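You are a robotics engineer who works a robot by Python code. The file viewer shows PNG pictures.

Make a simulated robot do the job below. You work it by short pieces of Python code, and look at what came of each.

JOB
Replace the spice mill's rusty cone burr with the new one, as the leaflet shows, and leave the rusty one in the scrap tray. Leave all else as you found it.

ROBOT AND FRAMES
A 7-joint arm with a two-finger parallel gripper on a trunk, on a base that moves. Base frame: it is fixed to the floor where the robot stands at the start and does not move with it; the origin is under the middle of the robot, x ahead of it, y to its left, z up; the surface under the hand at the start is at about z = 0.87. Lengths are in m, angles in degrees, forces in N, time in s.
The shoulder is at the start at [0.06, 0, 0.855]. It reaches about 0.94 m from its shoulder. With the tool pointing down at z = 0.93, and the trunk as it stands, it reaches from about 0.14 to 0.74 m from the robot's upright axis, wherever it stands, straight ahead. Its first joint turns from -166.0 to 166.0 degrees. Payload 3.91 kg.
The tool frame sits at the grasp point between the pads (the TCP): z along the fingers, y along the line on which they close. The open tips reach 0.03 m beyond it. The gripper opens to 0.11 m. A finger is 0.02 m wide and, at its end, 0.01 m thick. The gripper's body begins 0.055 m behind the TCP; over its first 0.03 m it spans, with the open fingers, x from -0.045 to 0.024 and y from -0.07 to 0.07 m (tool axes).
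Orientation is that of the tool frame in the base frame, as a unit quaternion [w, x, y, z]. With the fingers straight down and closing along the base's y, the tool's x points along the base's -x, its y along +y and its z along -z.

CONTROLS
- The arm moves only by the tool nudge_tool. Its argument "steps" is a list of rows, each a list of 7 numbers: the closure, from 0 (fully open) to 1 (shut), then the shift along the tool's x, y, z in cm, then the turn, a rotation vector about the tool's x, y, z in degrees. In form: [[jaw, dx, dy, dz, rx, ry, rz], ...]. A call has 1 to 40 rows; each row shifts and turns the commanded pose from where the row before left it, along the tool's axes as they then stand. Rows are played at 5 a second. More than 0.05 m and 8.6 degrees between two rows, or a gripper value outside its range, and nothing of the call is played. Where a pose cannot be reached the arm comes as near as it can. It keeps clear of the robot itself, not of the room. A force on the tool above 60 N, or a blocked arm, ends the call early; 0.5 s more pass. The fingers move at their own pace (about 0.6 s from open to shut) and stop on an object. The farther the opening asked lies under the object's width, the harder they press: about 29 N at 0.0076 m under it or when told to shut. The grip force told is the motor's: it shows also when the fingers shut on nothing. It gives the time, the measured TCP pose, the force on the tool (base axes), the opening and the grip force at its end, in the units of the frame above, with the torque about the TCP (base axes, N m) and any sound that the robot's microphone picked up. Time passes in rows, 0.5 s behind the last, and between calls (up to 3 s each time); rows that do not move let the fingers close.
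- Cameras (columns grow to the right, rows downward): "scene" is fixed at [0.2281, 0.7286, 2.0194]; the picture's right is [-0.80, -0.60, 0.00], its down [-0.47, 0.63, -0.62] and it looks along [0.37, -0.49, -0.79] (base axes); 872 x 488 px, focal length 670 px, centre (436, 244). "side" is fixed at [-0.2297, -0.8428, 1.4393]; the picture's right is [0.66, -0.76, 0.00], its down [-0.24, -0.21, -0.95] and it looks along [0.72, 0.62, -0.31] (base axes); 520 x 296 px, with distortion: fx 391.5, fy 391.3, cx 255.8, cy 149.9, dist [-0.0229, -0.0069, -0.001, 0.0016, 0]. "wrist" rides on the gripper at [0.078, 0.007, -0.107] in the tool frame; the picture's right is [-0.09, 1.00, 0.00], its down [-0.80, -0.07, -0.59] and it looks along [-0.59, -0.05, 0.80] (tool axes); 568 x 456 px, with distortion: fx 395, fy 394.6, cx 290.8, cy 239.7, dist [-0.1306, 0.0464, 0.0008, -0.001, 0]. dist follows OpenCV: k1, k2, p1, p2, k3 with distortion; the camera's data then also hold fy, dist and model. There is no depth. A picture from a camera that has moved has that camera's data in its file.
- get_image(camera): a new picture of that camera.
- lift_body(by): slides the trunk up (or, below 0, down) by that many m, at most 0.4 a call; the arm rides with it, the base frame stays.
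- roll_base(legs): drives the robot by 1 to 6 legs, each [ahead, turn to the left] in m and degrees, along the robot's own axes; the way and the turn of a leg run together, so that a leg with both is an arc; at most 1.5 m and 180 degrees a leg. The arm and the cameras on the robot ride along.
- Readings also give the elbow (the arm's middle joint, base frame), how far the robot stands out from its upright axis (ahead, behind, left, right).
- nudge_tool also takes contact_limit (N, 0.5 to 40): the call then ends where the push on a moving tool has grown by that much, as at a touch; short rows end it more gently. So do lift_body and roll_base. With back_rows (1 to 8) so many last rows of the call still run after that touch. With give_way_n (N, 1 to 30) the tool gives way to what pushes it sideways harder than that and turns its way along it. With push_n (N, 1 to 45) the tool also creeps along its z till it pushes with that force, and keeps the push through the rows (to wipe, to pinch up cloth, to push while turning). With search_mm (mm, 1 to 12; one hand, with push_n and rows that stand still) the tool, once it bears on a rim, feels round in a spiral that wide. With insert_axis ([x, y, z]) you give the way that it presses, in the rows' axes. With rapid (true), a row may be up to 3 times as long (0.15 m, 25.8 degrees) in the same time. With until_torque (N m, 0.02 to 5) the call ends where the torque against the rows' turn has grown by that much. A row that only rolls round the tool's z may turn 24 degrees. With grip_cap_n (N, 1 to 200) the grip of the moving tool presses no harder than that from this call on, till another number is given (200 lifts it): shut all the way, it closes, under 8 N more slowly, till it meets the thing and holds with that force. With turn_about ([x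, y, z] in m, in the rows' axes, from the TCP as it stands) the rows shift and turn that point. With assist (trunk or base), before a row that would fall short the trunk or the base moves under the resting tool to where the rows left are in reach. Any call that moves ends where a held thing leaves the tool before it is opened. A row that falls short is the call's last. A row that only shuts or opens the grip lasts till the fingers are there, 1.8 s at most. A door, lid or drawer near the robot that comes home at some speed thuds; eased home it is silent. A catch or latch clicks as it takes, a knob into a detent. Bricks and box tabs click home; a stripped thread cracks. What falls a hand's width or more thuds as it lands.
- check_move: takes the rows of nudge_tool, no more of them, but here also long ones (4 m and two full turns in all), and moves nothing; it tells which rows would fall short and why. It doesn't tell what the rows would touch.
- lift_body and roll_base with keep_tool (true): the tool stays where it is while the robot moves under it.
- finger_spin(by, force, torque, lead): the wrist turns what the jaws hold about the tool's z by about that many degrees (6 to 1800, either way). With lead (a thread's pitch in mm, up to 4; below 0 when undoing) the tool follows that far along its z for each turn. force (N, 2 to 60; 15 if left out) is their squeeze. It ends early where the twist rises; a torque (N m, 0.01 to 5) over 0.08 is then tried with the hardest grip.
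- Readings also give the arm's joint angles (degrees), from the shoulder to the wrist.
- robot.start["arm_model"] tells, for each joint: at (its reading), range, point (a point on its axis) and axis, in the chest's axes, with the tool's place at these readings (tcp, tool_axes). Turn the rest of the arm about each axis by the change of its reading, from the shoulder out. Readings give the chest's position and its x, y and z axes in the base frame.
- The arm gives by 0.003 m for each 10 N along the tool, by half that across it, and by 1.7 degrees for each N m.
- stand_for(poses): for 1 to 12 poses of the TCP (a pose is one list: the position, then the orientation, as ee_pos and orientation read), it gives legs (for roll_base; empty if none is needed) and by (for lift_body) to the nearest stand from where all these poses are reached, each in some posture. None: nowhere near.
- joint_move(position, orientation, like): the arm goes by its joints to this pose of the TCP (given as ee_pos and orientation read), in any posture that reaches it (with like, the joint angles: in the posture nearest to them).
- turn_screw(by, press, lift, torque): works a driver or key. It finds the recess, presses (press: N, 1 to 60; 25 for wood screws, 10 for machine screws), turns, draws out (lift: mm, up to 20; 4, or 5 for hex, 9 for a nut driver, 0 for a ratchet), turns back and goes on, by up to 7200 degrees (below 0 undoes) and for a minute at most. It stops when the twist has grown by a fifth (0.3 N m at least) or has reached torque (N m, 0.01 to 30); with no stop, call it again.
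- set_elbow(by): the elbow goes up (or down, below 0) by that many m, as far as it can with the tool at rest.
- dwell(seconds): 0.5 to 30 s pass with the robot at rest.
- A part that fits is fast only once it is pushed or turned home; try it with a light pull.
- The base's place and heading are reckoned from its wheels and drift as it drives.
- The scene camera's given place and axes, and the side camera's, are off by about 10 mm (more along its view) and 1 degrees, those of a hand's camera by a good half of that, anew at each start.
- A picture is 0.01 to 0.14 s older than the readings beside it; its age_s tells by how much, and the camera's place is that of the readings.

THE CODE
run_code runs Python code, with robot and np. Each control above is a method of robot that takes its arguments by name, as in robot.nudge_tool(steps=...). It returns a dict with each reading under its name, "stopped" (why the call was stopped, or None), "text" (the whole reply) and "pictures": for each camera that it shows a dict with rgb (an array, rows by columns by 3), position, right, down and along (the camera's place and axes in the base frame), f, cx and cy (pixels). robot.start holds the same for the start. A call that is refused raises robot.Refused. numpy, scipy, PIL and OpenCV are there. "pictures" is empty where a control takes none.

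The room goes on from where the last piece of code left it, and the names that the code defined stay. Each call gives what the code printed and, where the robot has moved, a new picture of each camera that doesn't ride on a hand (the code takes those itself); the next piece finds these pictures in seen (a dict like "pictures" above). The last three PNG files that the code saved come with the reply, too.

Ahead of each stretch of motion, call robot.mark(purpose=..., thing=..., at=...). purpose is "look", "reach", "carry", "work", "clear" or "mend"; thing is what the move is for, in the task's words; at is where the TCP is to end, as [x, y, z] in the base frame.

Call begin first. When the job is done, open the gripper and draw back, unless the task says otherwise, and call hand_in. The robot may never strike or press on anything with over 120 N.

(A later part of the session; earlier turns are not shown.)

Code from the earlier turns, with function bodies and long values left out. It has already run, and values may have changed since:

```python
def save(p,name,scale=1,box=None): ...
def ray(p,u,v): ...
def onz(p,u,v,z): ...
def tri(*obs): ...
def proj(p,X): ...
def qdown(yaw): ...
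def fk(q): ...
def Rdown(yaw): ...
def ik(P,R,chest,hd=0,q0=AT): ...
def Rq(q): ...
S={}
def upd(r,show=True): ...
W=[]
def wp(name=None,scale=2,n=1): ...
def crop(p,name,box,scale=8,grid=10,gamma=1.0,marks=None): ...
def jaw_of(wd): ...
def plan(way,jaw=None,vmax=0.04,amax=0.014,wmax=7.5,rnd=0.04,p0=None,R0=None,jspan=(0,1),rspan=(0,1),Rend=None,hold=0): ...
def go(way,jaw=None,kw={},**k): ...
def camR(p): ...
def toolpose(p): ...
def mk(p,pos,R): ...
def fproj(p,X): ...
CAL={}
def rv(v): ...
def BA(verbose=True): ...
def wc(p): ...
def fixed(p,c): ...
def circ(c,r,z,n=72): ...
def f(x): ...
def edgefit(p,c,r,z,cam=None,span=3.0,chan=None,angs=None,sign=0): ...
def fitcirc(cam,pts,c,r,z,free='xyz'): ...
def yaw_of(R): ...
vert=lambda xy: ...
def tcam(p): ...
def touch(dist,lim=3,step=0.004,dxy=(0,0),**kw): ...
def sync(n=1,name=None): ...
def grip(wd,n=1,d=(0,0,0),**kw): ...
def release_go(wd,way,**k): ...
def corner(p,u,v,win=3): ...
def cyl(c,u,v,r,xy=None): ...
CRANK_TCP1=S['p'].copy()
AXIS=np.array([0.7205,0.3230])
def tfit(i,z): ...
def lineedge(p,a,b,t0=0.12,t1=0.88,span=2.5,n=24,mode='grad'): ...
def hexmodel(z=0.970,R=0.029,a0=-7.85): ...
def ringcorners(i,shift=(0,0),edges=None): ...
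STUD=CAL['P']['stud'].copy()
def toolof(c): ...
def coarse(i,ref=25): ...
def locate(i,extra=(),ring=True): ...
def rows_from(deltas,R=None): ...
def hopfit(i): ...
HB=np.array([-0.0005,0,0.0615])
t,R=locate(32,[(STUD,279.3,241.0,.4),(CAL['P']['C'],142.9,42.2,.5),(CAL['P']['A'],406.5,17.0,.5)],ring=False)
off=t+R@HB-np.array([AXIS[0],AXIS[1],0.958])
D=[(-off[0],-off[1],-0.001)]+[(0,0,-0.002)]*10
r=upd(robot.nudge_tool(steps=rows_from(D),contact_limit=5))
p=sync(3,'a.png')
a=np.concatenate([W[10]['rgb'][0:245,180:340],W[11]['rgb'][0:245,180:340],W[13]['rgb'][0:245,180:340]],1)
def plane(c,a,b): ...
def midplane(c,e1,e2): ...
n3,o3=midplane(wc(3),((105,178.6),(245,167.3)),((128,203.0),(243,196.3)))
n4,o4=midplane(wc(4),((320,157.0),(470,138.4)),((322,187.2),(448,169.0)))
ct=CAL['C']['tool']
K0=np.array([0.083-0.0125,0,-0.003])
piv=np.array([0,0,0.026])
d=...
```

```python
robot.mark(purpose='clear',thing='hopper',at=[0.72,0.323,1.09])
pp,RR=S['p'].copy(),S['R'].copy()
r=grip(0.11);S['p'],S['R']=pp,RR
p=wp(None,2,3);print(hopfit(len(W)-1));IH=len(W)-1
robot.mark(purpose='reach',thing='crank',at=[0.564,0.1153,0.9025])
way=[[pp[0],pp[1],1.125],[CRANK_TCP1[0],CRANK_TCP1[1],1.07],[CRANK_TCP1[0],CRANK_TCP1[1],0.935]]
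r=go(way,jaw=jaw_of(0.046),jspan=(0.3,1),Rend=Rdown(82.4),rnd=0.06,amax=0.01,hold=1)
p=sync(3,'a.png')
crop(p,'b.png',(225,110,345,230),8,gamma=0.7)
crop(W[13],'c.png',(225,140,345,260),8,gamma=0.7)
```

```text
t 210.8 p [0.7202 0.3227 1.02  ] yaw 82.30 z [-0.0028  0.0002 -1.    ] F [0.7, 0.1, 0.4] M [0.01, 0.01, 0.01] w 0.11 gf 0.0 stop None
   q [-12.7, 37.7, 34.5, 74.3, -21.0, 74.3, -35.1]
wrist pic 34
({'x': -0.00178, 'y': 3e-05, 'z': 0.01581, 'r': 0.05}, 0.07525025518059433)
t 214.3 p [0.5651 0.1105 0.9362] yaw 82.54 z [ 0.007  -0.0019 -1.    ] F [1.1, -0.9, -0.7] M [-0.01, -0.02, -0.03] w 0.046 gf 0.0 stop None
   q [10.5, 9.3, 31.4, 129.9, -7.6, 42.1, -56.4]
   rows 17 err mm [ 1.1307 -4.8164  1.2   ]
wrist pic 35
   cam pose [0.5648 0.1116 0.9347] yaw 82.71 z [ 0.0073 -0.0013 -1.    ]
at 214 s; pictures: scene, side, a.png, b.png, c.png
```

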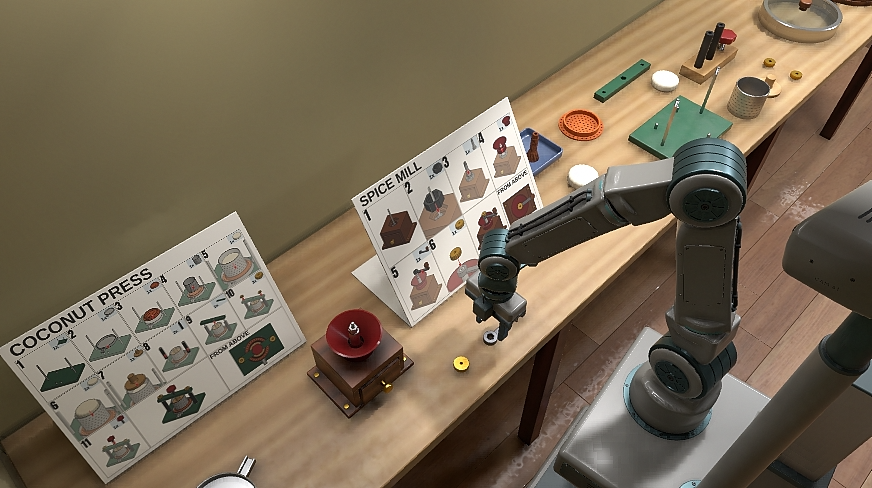

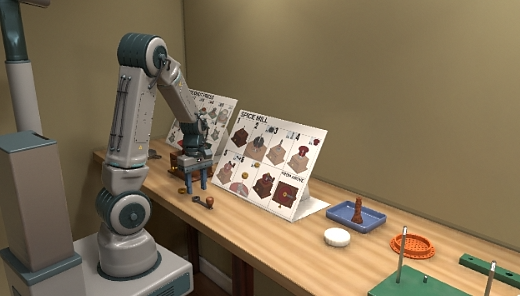

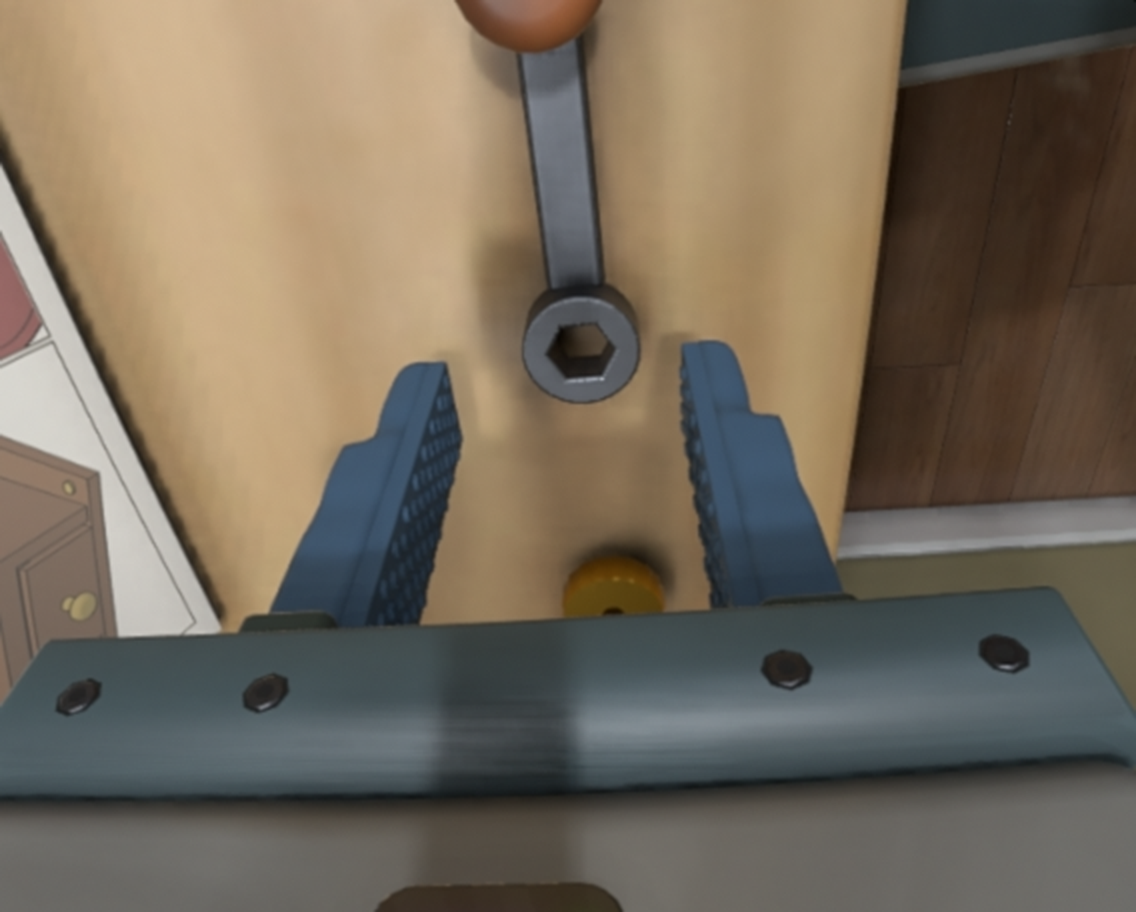

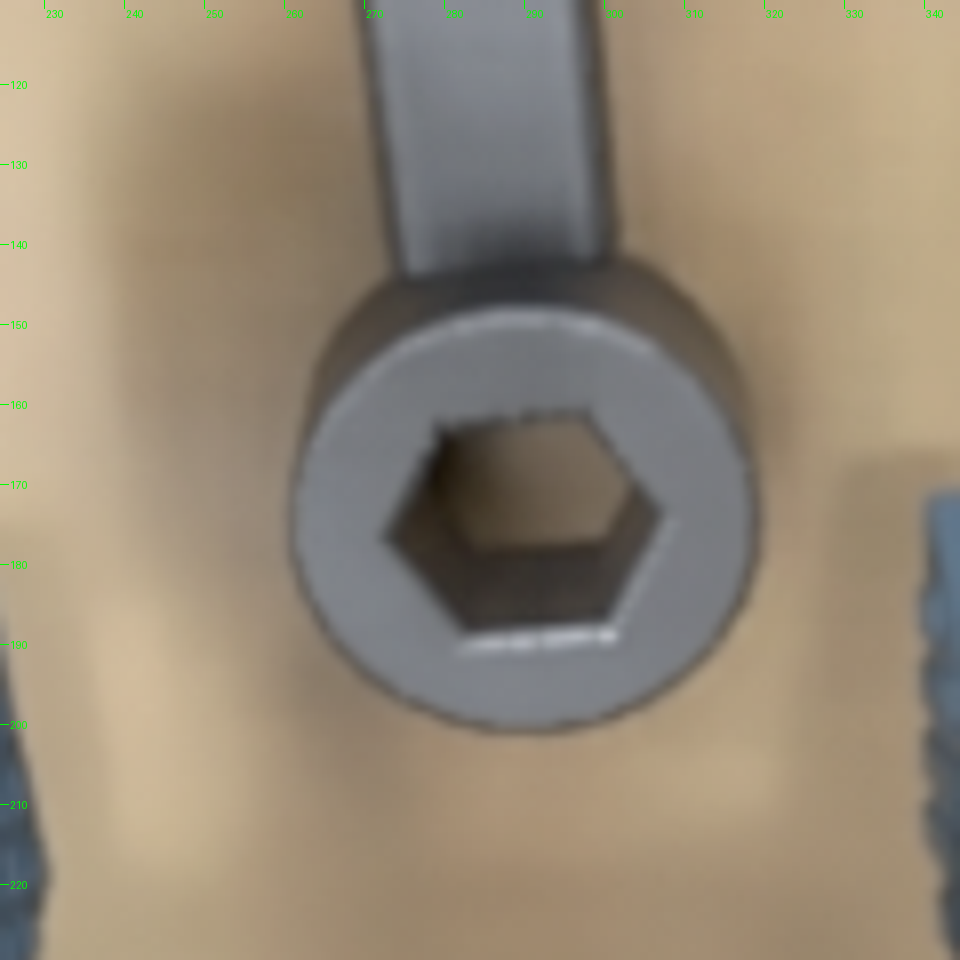

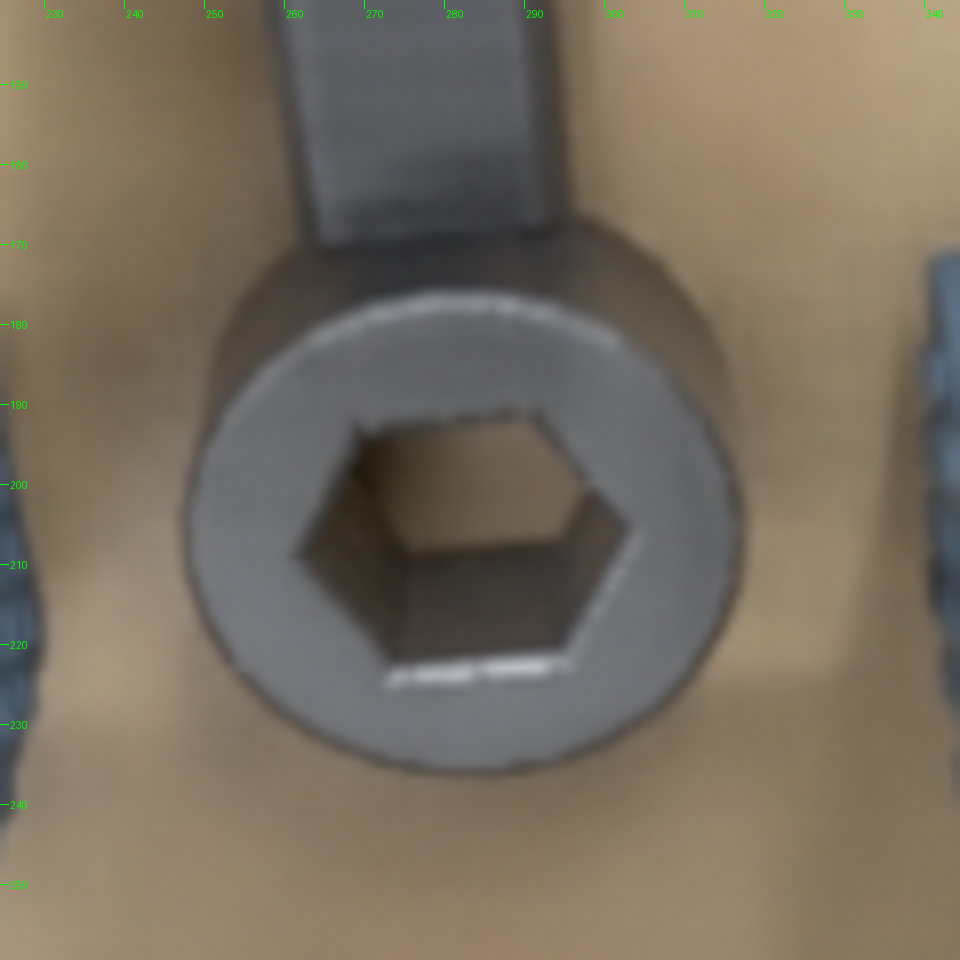

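```python
X,e=tri((wc(35),290.0,175.0),(wc(13),282.6,207.1));print(X,e)
for i,u,v in [(35,290.0,175.0),(13,282.6,207.1)]: print(onz(wc(i),u,v,0.880),onz(wc(i),u,v,0.882))
hx=[(279.2,162.6),(297.8,160.6),(307.4,173.6),(300.5,187.4),(282.5,188.9),(272.3,176.6)]
H=np.array([onz(wc(35),u,v,0.881) for u,v in hx]);m=H.mean(0);d=H-m;aa=(np.degrees(np.arctan2(d[:,1],d[:,0]))+30)%60-30;print(m,np.linalg.norm(d,axis=1),aa,aa.mean())
S['p']=toolpose(W[35])[0]
r=go([[m[0],m[1]-0.0005,0.9025]],Rend=Rdown(90+aa.mean()),vmax=0.012,amax=0.006,hold=1)
r=grip(0.0)
p=sync(3,'a.png');ICR=len(W)-1
crop(p,'b.png',(225,140,345,260),8,gamma=0.7)
```

```text
[0.563  0.1124 0.8847] [0.0003, 0.0003]
[0.5633 0.1149 0.88  ] [0.5631 0.1139 0.882 ]
[0.564  0.1151 0.88  ] [0.5636 0.1139 0.882 ]
[0.5632 0.1144 0.881 ] [0.0081 0.0083 0.0082 0.0082 0.0082 0.0083] [-4.8058 -8.1875 -6.2814 -4.6724 -8.1897 -6.6184] -6.459199145526814
t 215.9 p [0.5638 0.1147 0.9013] yaw 83.35 z [-0.0002 -0.0028 -1.    ] F [0.7, -0.5, 0.0] M [0.0, -0.04, 0.01] w 0.046 gf 0.1 stop None
   q [8.2, 13.9, 30.2, 131.8, -11.8, 36.8, -52.6]
   rows 6 err mm [ 0.5657  0.7681 -1.2   ]
t 216.4 p [0.5638 0.1149 0.9017] yaw 83.35 z [-0.0015 -0.0013 -1.    ] F [-0.3, 1.2, 0.6] M [0.0, 0.0, -0.02] w 0.0273 gf 29.8 stop None
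   q [8.2, 13.8, 30.2, 131.7, -11.7, 36.9, -52.7]
wrist pic 36
   cam pose [0.5633 0.1146 0.9011] yaw 83.42 z [ 0.0008 -0.0024 -1.    ]
at 216 s; pictures: scene, side, a.png, b.png
```

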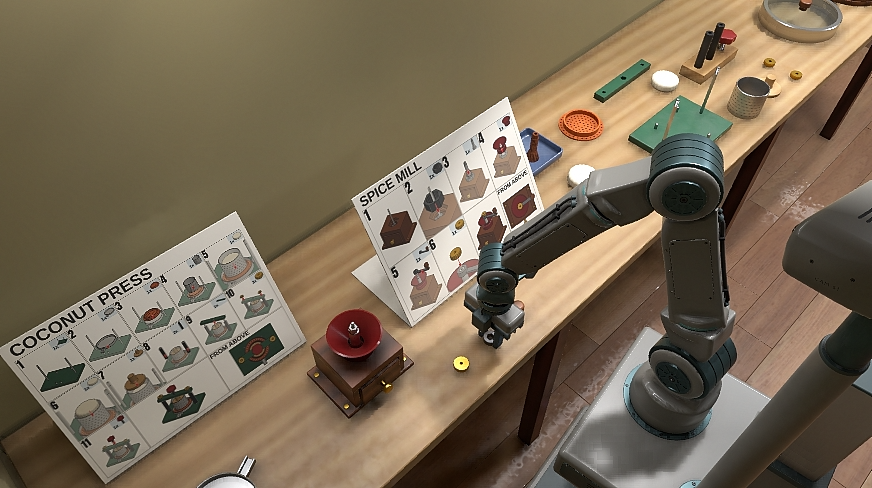

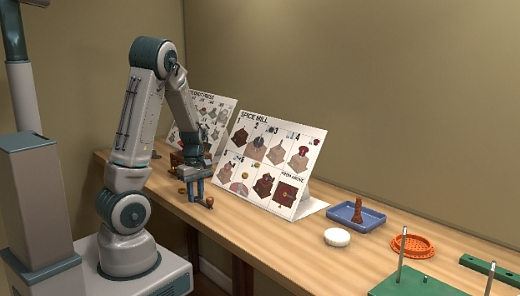

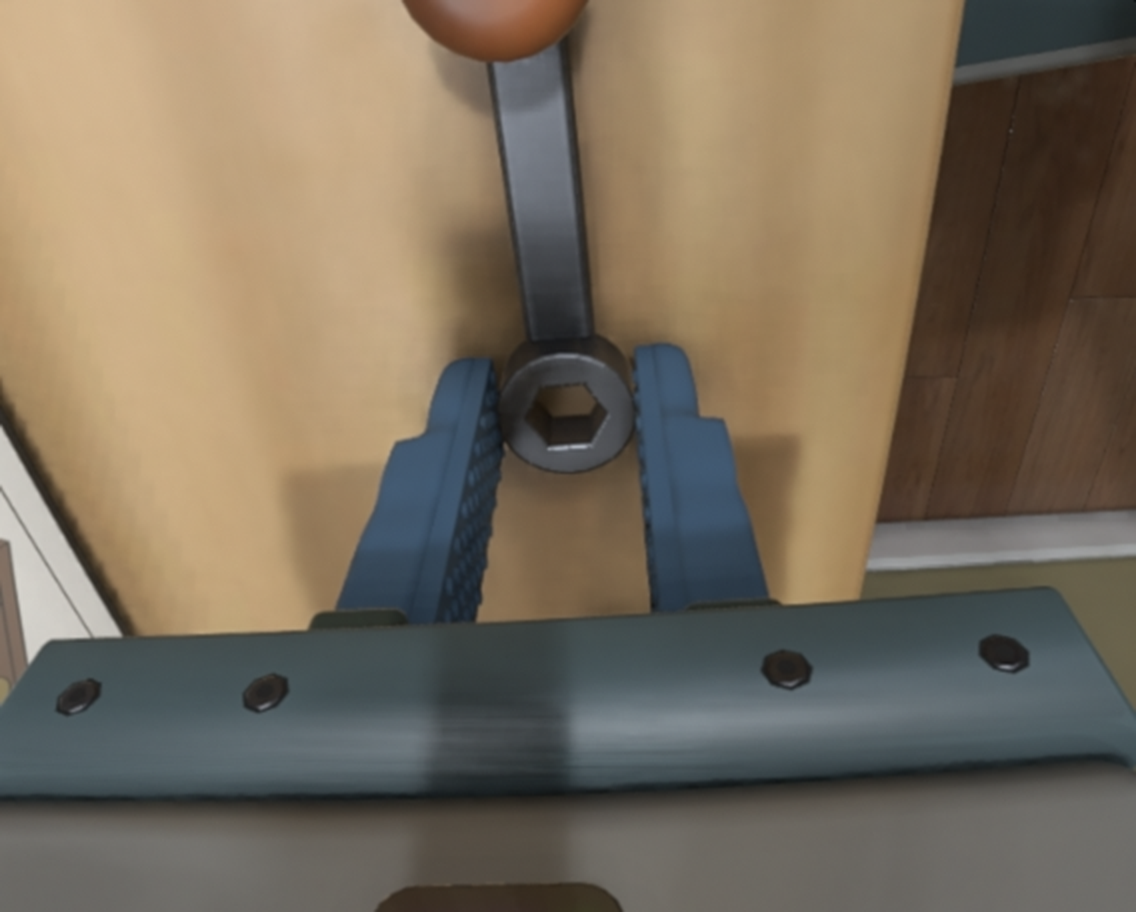

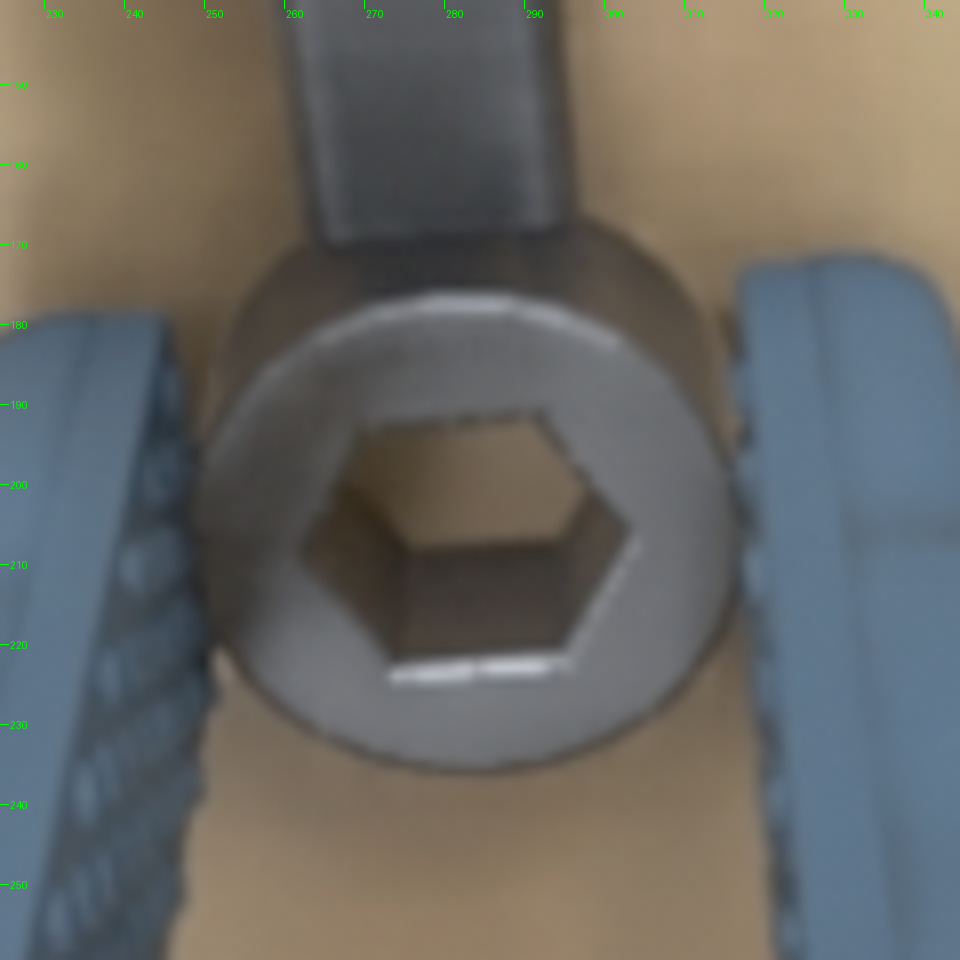

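```python
ct=CAL['C']['tool']
hx=[(269.8,192.6),(292.2,190.8),(303.6,205.6),(295.0,221.0),(273.6,222.2),(261.6,208.3)]
H=np.array([onz(ct,u,v,0.0205) for u,v in hx]);SK=H.mean(0);d=H-SK;aa=(np.degrees(np.arctan2(d[:,1],d[:,0])))%60-30;print('socket',SK,np.linalg.norm(d,axis=1),aa,aa.mean())
hb=[(274.8,208.3),(294.8,207.0)];print('lower edge',[onz(ct,u,v,z) for z in (0.031,0.033) for u,v in hb])
t,R=locate(33,[(STUD,280.0,271.0,.4),(CAL['P']['C'],130.8,48.3,.6),(CAL['P']['A'],418.2,20.8,.6)],ring=False)
hx=[(268.0,233.0),(290.3,231.3),(302.8,247.0),(259.0,249.0)]
H=np.array([onz(wc(33),u,v,1.022) for u,v in hx]);m=(H[2]+H[3])/2;d=H-m;ab=(np.degrees(np.arctan2(d[:,1],d[:,0]))+30)%60-30;print('hex',m,np.linalg.norm(d,axis=1),ab,ab.mean())
YK=90+ab.mean()+aa.mean();print('yaw',YK)
S['p']=0.6*toolpose(W[ICR])[0]+0.4*W[ICR]['tp'];S['R']=toolpose(W[ICR])[1]
robot.mark(purpose='carry',thing='crank',at=[0.7206,0.323,1.042])
way=[[S['p'][0],S['p'][1],1.06],[AXIS[0]-0.03,AXIS[1]-0.04,1.12],[AXIS[0],AXIS[1],1.115],[AXIS[0],AXIS[1],1.074]]
r=go(way,Rend=Rdown(YK),rnd=0.07,vmax=0.032,amax=0.006,hold=1)
p=sync(4,'a.png')
crop(p,'b.png',(225,140,345,260),8,gamma=0.7,marks=fproj(wc(p),[STUD]))
crop(p,'c.png',(140,0,420,220),4,gamma=0.7,marks=fproj(wc(p),[CAL['P'][k] for k in 'ABCD']))
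```

```text
socket [0.0006 0.0001 0.0205] [0.0081 0.0083 0.0083 0.0083 0.0082 0.0084] [-1.7266  2.2961  0.3038 -1.5249  2.4266  0.684 ] 0.40981287571451
lower edge [array([-0.0062, -0.0042,  0.031 ]), array([-0.0063,  0.0043,  0.031 ]), array([-0.0075, -0.0045,  0.033 ]), array([-0.0075,  0.0042,  0.033 ])]
   located [0.7207 0.3226 1.0193] z [-0.0015  0.0012 -1.    ] yaw 82.27 res 0.3
hex [0.7212 0.3246 1.022 ] [0.0078 0.0079 0.0077 0.0077] [-9.2391 -7.6275 -9.2073 -9.2073] -8.820262216136229
yaw 81.58955065957828
t 220.7 p [0.7198 0.3221 1.0751] yaw 81.81 z [-0.0054  0.0032 -1.    ] F [0.9, 0.4, -0.4] M [0.08, -0.02, 0.0] w 0.0273 gf 28.8 stop None
   q [-13.3, 36.4, 35.5, 67.3, -19.9, 82.3, -35.9]
   rows 21 err mm [-0.7 -0.9  1.1]
wrist pic 37
   cam pose [0.7205 0.3225 1.0747] yaw 81.87 z [-0.0058  0.006  -1.    ]
at 221 s; pictures: scene, side, a.png, b.png, c.png
```

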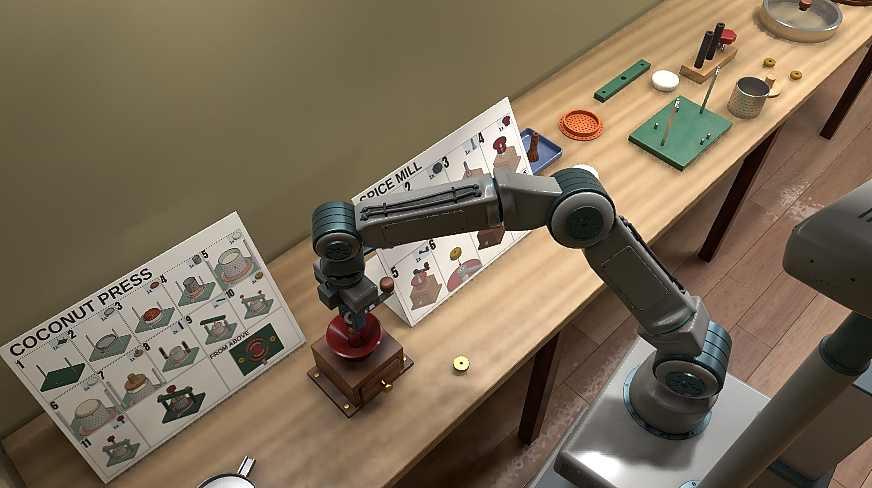

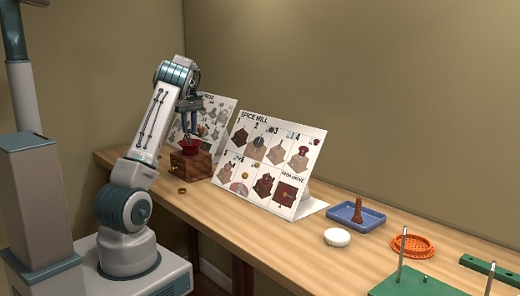

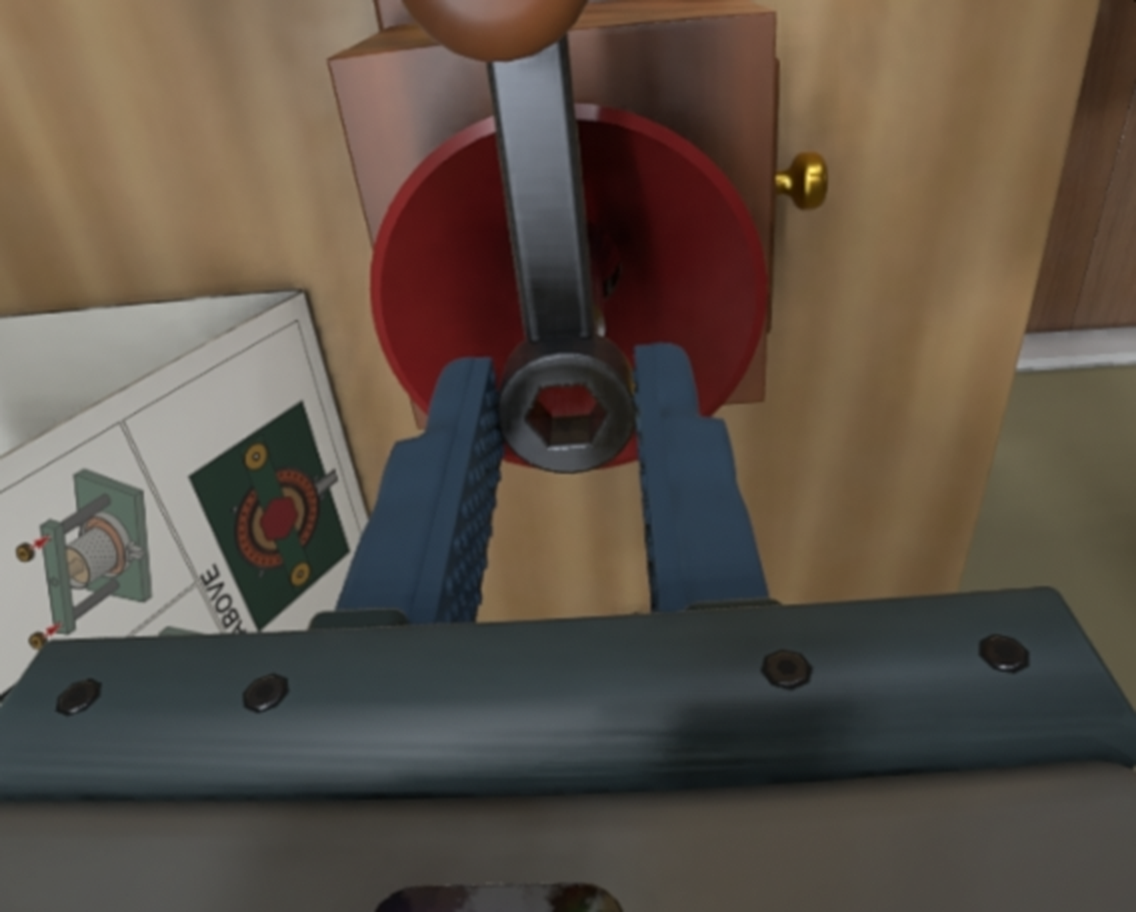

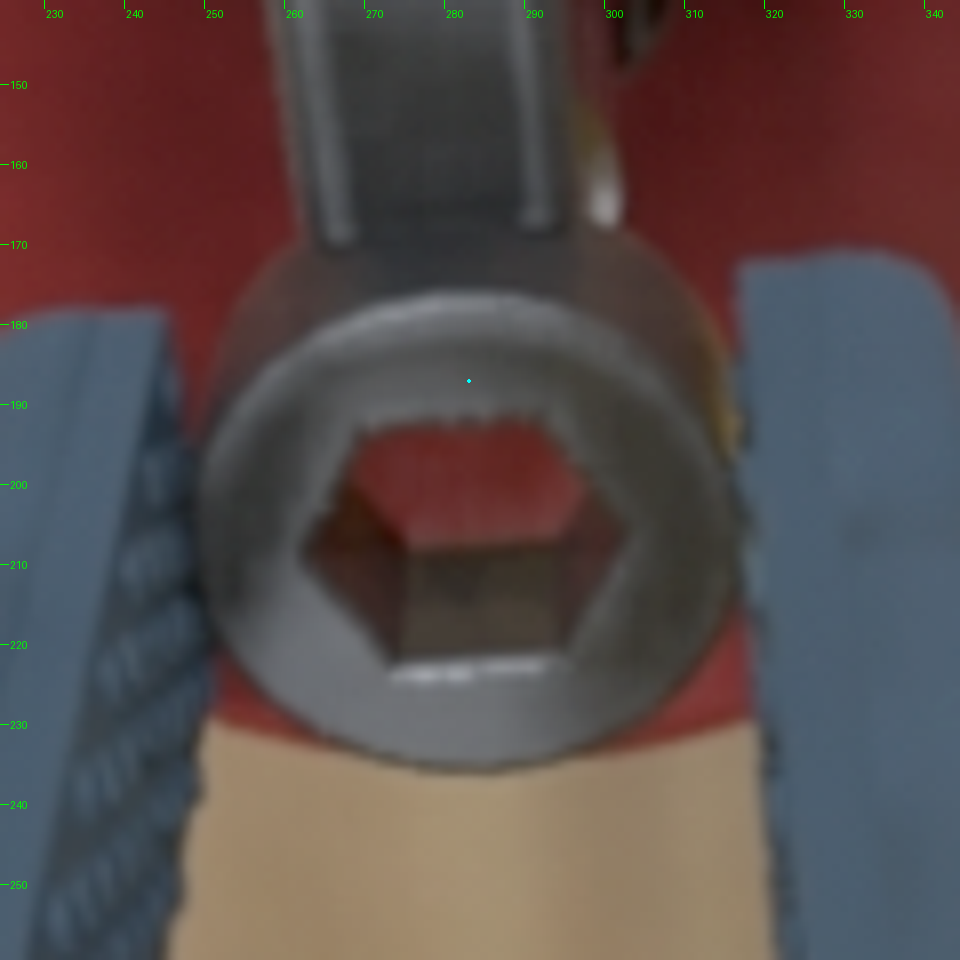

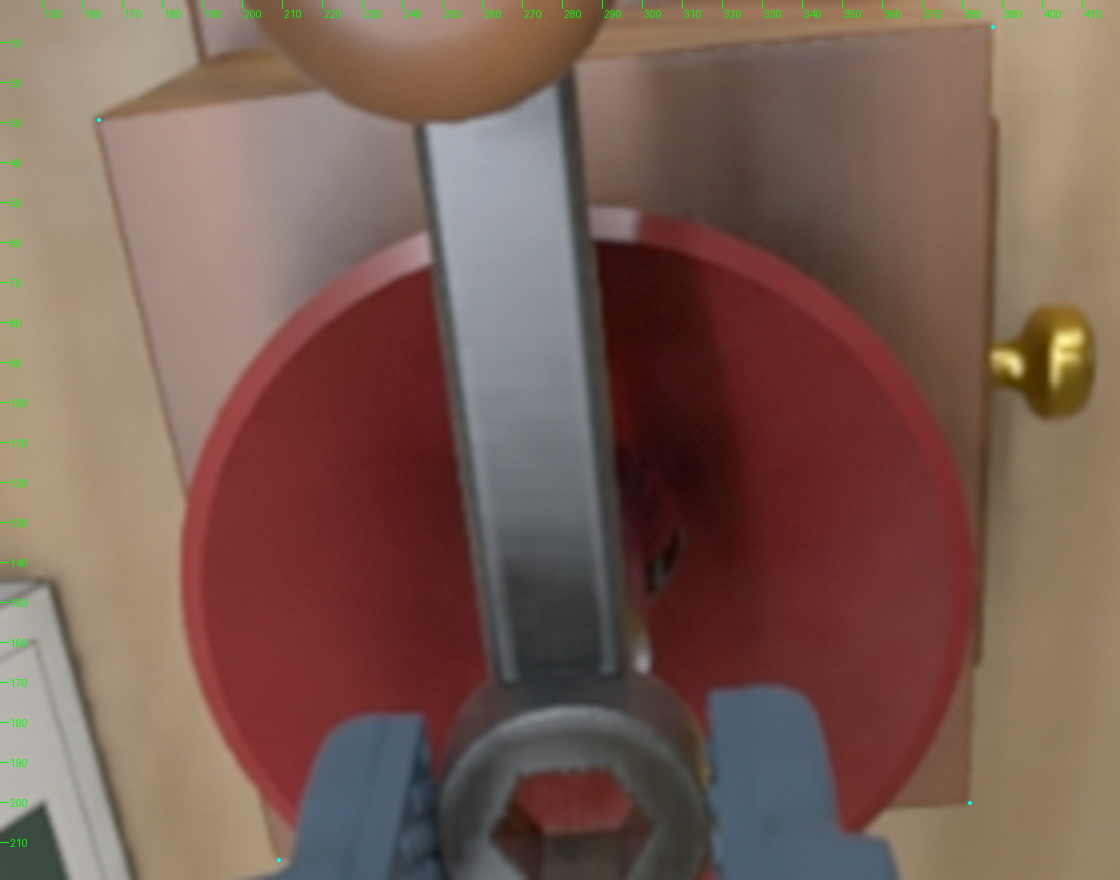

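```python
t,R=locate(37,[(CAL['P']['C'],163.5,29.2,.5),(CAL['P']['A'],387.2,5.6,.5),(CAL['P']['B'],382.0,200.1,.5)],ring=False)
SKB=np.array([0.0006,0.0001,0.0315]);HEXC=np.array([0.7208,0.3233])
print('off',(t+R@SKB)[:2]-HEXC)
Rt=Rdown(81.7);tg=np.array([HEXC[0],HEXC[1],1.0262])-Rt@SKB
r=go([tg],Rend=Rt,vmax=0.005,amax=0.003,hold=1,kw=dict(contact_limit=5))
p=sync(4)
crop(p,'b.png',(225,140,345,260),8,gamma=0.7,marks=fproj(wc(p),[STUD]))
crop(p,'c.png',(140,0,420,240),4,gamma=0.7,marks=fproj(wc(p),[CAL['P'][k] for k in 'ABCD']))
```

```text
located [0.7203 0.3227 1.0746] z [-0.0057  0.0062 -1.    ] yaw 81.85 res 0.8
off [-0.0008 -0.001 ]
t 222.1 p [0.7204 0.3244 1.0581] yaw 81.40 z [ 0.0035 -0.0102 -0.9999] F [0.2, 0.7, -1.0] M [0.05, -0.03, 0.01] w 0.0273 gf 29.0 stop None
   q [-13.7, 36.7, 34.8, 69.6, -20.7, 79.8, -34.6]
   rows 6 err mm [-0.5856  0.5207  0.4   ]
wrist pic 38
   cam pose [0.7185 0.3254 1.0583] yaw 81.43 z [ 0.0047 -0.006  -1.    ]
at 222 s; pictures: scene, side, b.png, c.png
```

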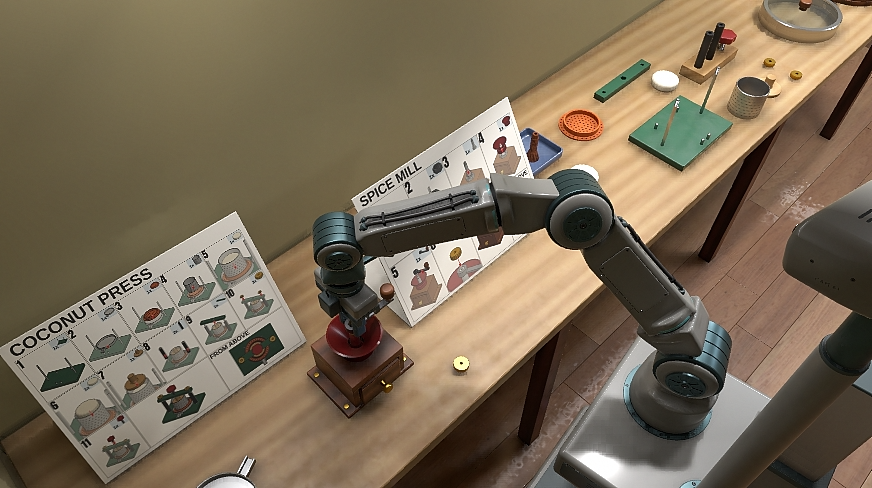

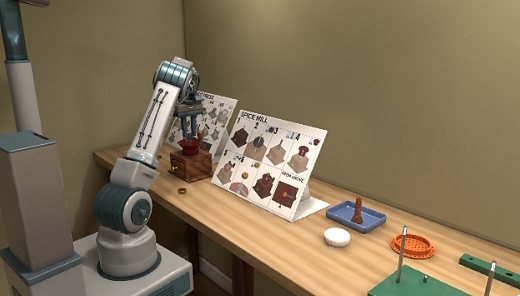

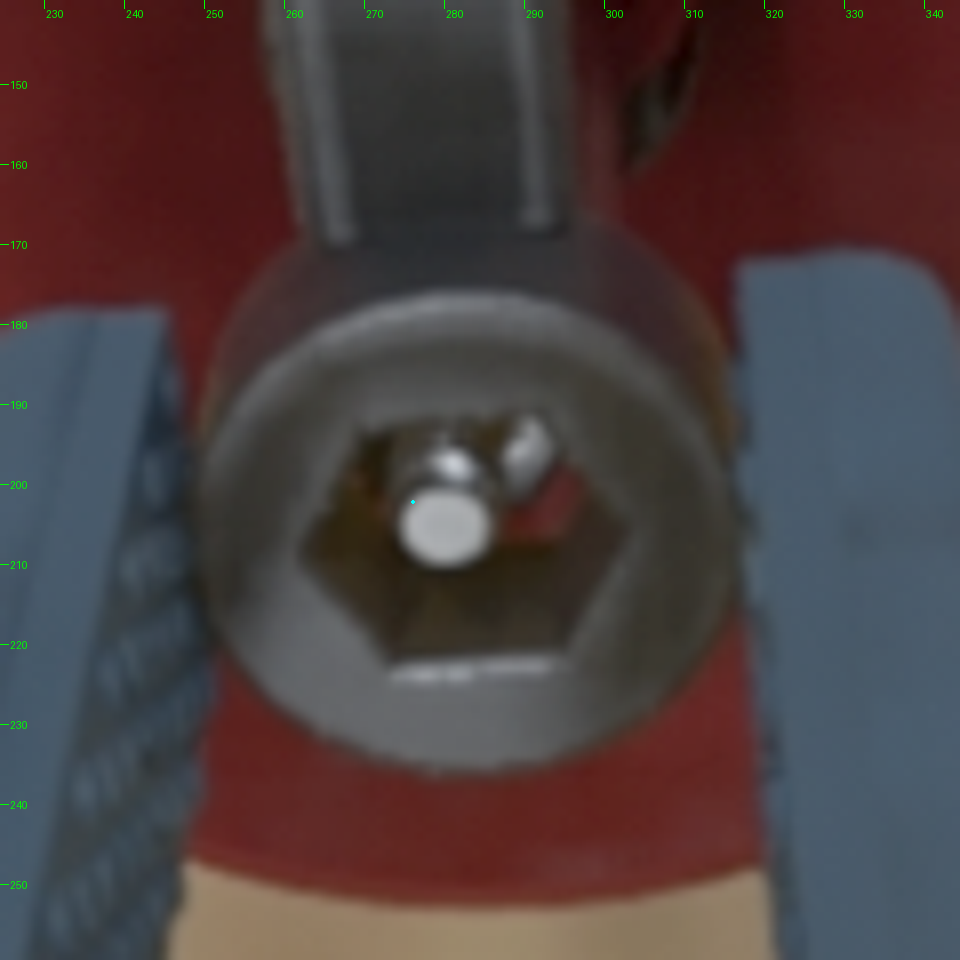

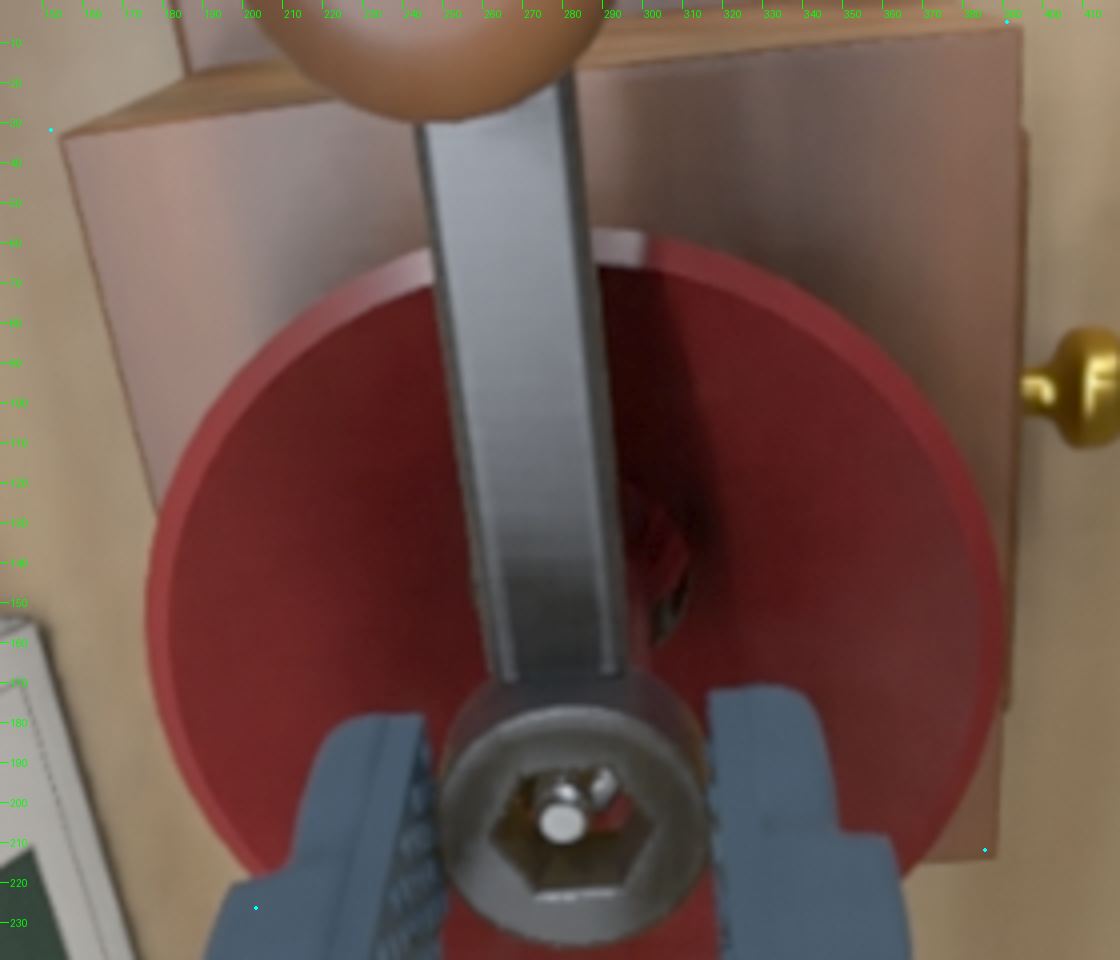

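```python
t,R=locate(38,[(STUD,280.2,205.2,.25),(CAL['P']['C'],154.5,33.3,.5),(CAL['P']['A'],394.3,6.3,.5),(CAL['P']['B'],388.6,214.0,.5)],ring=False)
off=(t+R@SKB)[:2]-HEXC;print('off mm',off*1000,'bottom z',(t+R@SKB)[2])
D=[(-off[0],-off[1],-0.0007)]+[(0,0,-0.0015)]*3+[(0,0,-0.002)]*6
r=upd(robot.nudge_tool(steps=rows_from(D),contact_limit=5));print(r['stopped'],'sound' in r['text'])
p=sync(3,'a.png')
crop(p,'b.png',(225,140,345,260),8,gamma=0.7,marks=fproj(wc(p),[STUD]))
```

```text
located [0.7199 0.3245 1.0572] z [ 0.0044 -0.0058 -1.    ] yaw 81.41 res 1.0
off mm [-0.9887  0.4424] bottom z 1.0256850139808895
t 223.6 p [0.7224 0.3245 1.0564] yaw 81.33 z [ 0.005  -0.0089 -0.9999] F [-0.1, -0.4, 0.7] M [0.07, -0.03, 0.0] w 0.0273 gf 28.9 stop stopped in row 5: the force on the tool changed by as much as was asked; the commanded pose now lies on the row's line, as far along as the tool got
   q [-13.7, 36.9, 34.7, 69.4, -20.8, 79.7, -34.7]
stopped in row 5: the force on the tool changed by as much as was asked; the commanded pose now lies on the row's line, as far along as the tool got False
wrist pic 39
   cam pose [0.7228 0.3233 1.0569] yaw 81.31 z [ 0.0054 -0.0062 -1.    ]
at 224 s; pictures: scene, side, a.png, b.png
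```

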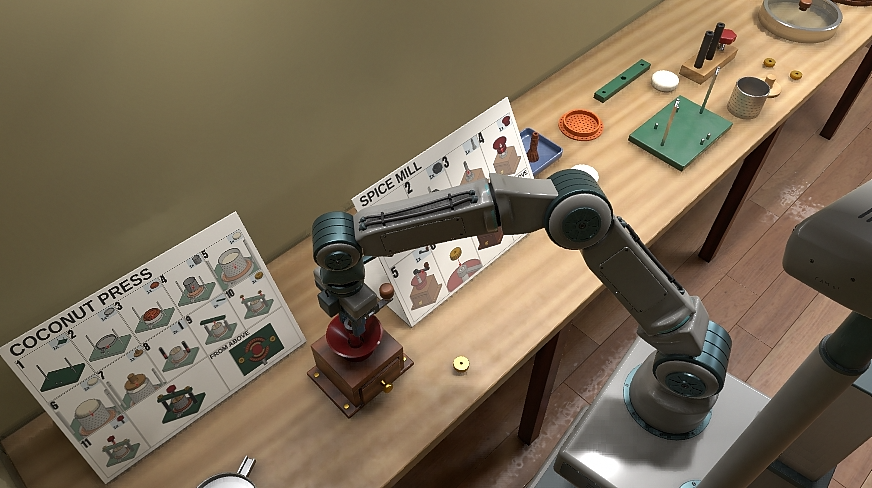

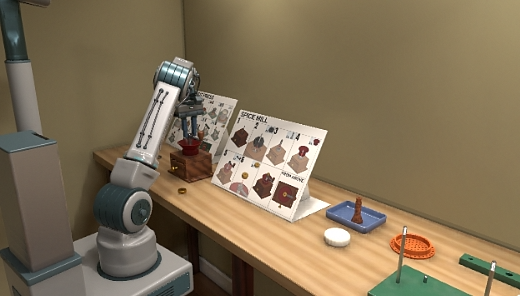

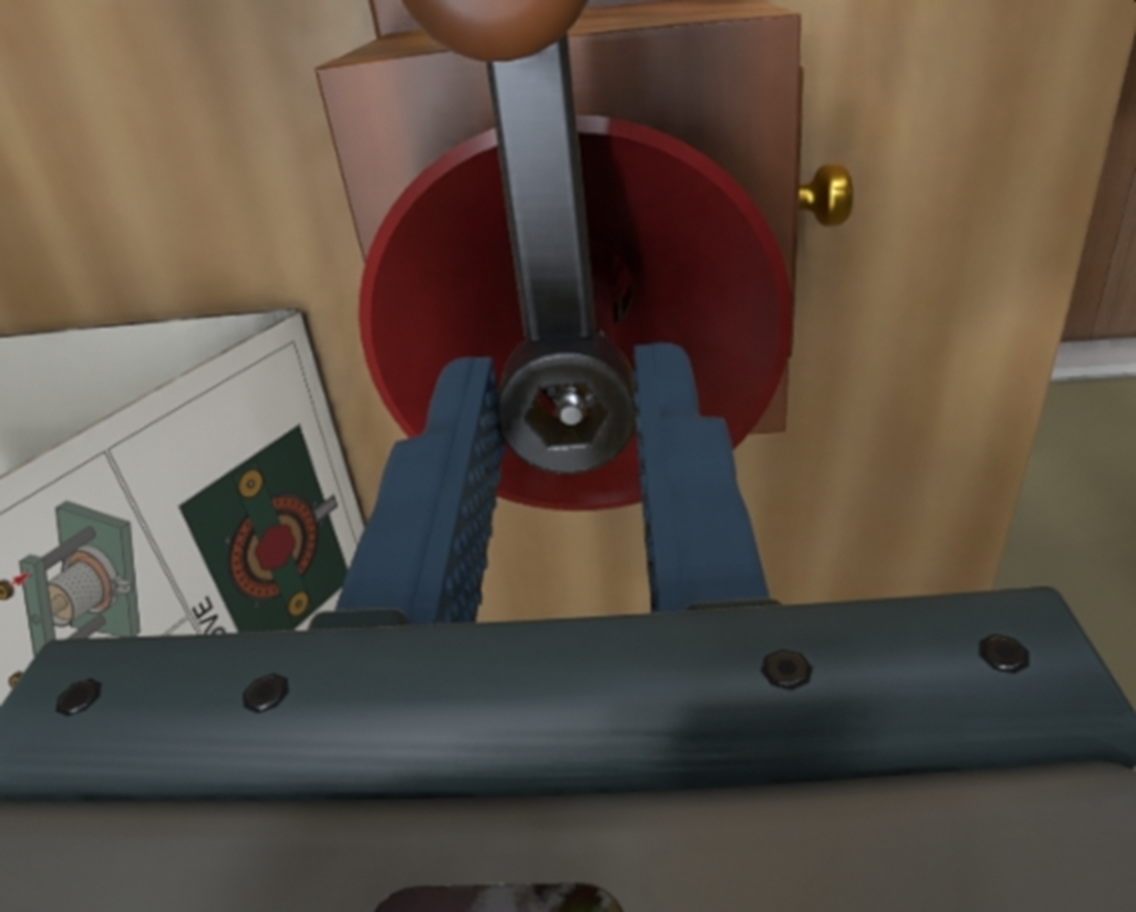

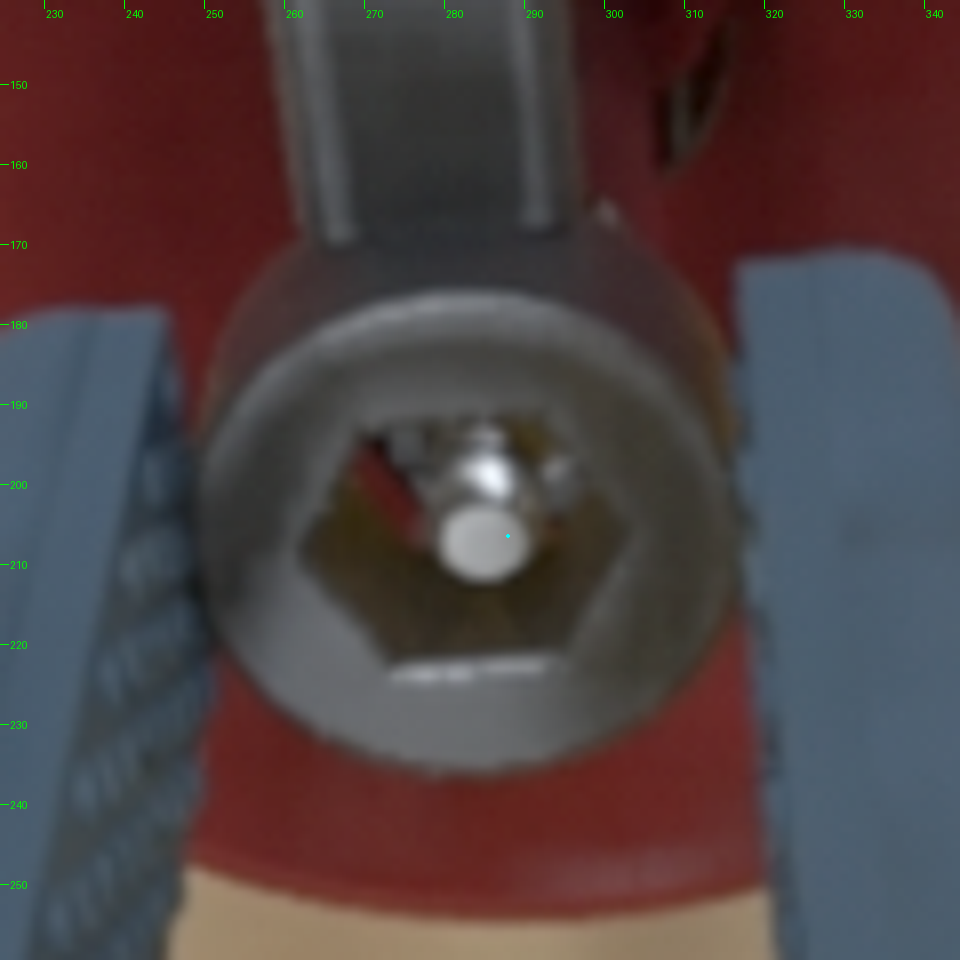

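```python
t,R=locate(39,[(STUD,285.0,207.2,.25),(CAL['P']['C'],158.0,34.5,.7),(CAL['P']['A'],399.3,7.0,.7),(CAL['P']['B'],392.0,215.0,.7)],ring=False)
off=(t+R@SKB)[:2]-HEXC;print('off mm',off*1000,'bottom z',(t+R@SKB)[2])
D=[(-off[0]*0.9,-off[1]*0.9,0.0)]+[(0,0,-0.001)]*3+[(0,0,-0.002)]*6
r=upd(robot.nudge_tool(steps=rows_from(D),contact_limit=5));print(r['stopped'],'sound' in r['text'])
p=sync(3,'a.png')
crop(p,'b.png',(225,140,345,260),8,gamma=0.7,marks=fproj(wc(p),[STUD]))
```

```text
located [0.7217 0.3238 1.0561] z [ 0.0053 -0.006  -1.    ] yaw 81.31 res 0.6
off mm [ 0.9109 -0.3065] bottom z 1.0246089678770847
t 226.4 p [0.7204 0.3258 1.0447] yaw 81.40 z [ 0.0037 -0.0074 -1.    ] F [-0.1, -1.2, -0.5] M [0.02, 0.0, -0.02] w 0.0273 gf 29.3 stop stopped in row 10: the force on the tool changed by as much as was asked; the commanded pose now lies on the row's line, as far along as the tool got
   q [-13.6, 37.1, 34.5, 71.1, -20.9, 77.8, -34.4]
stopped in row 10: the force on the tool changed by as much as was asked; the commanded pose now lies on the row's line, as far along as the tool got False
wrist pic 40
   cam pose [0.7205 0.3247 1.044 ] yaw 81.46 z [ 0.0033 -0.0052 -1.    ]
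at 226 s; pictures: scene, side, a.png, b.png
```

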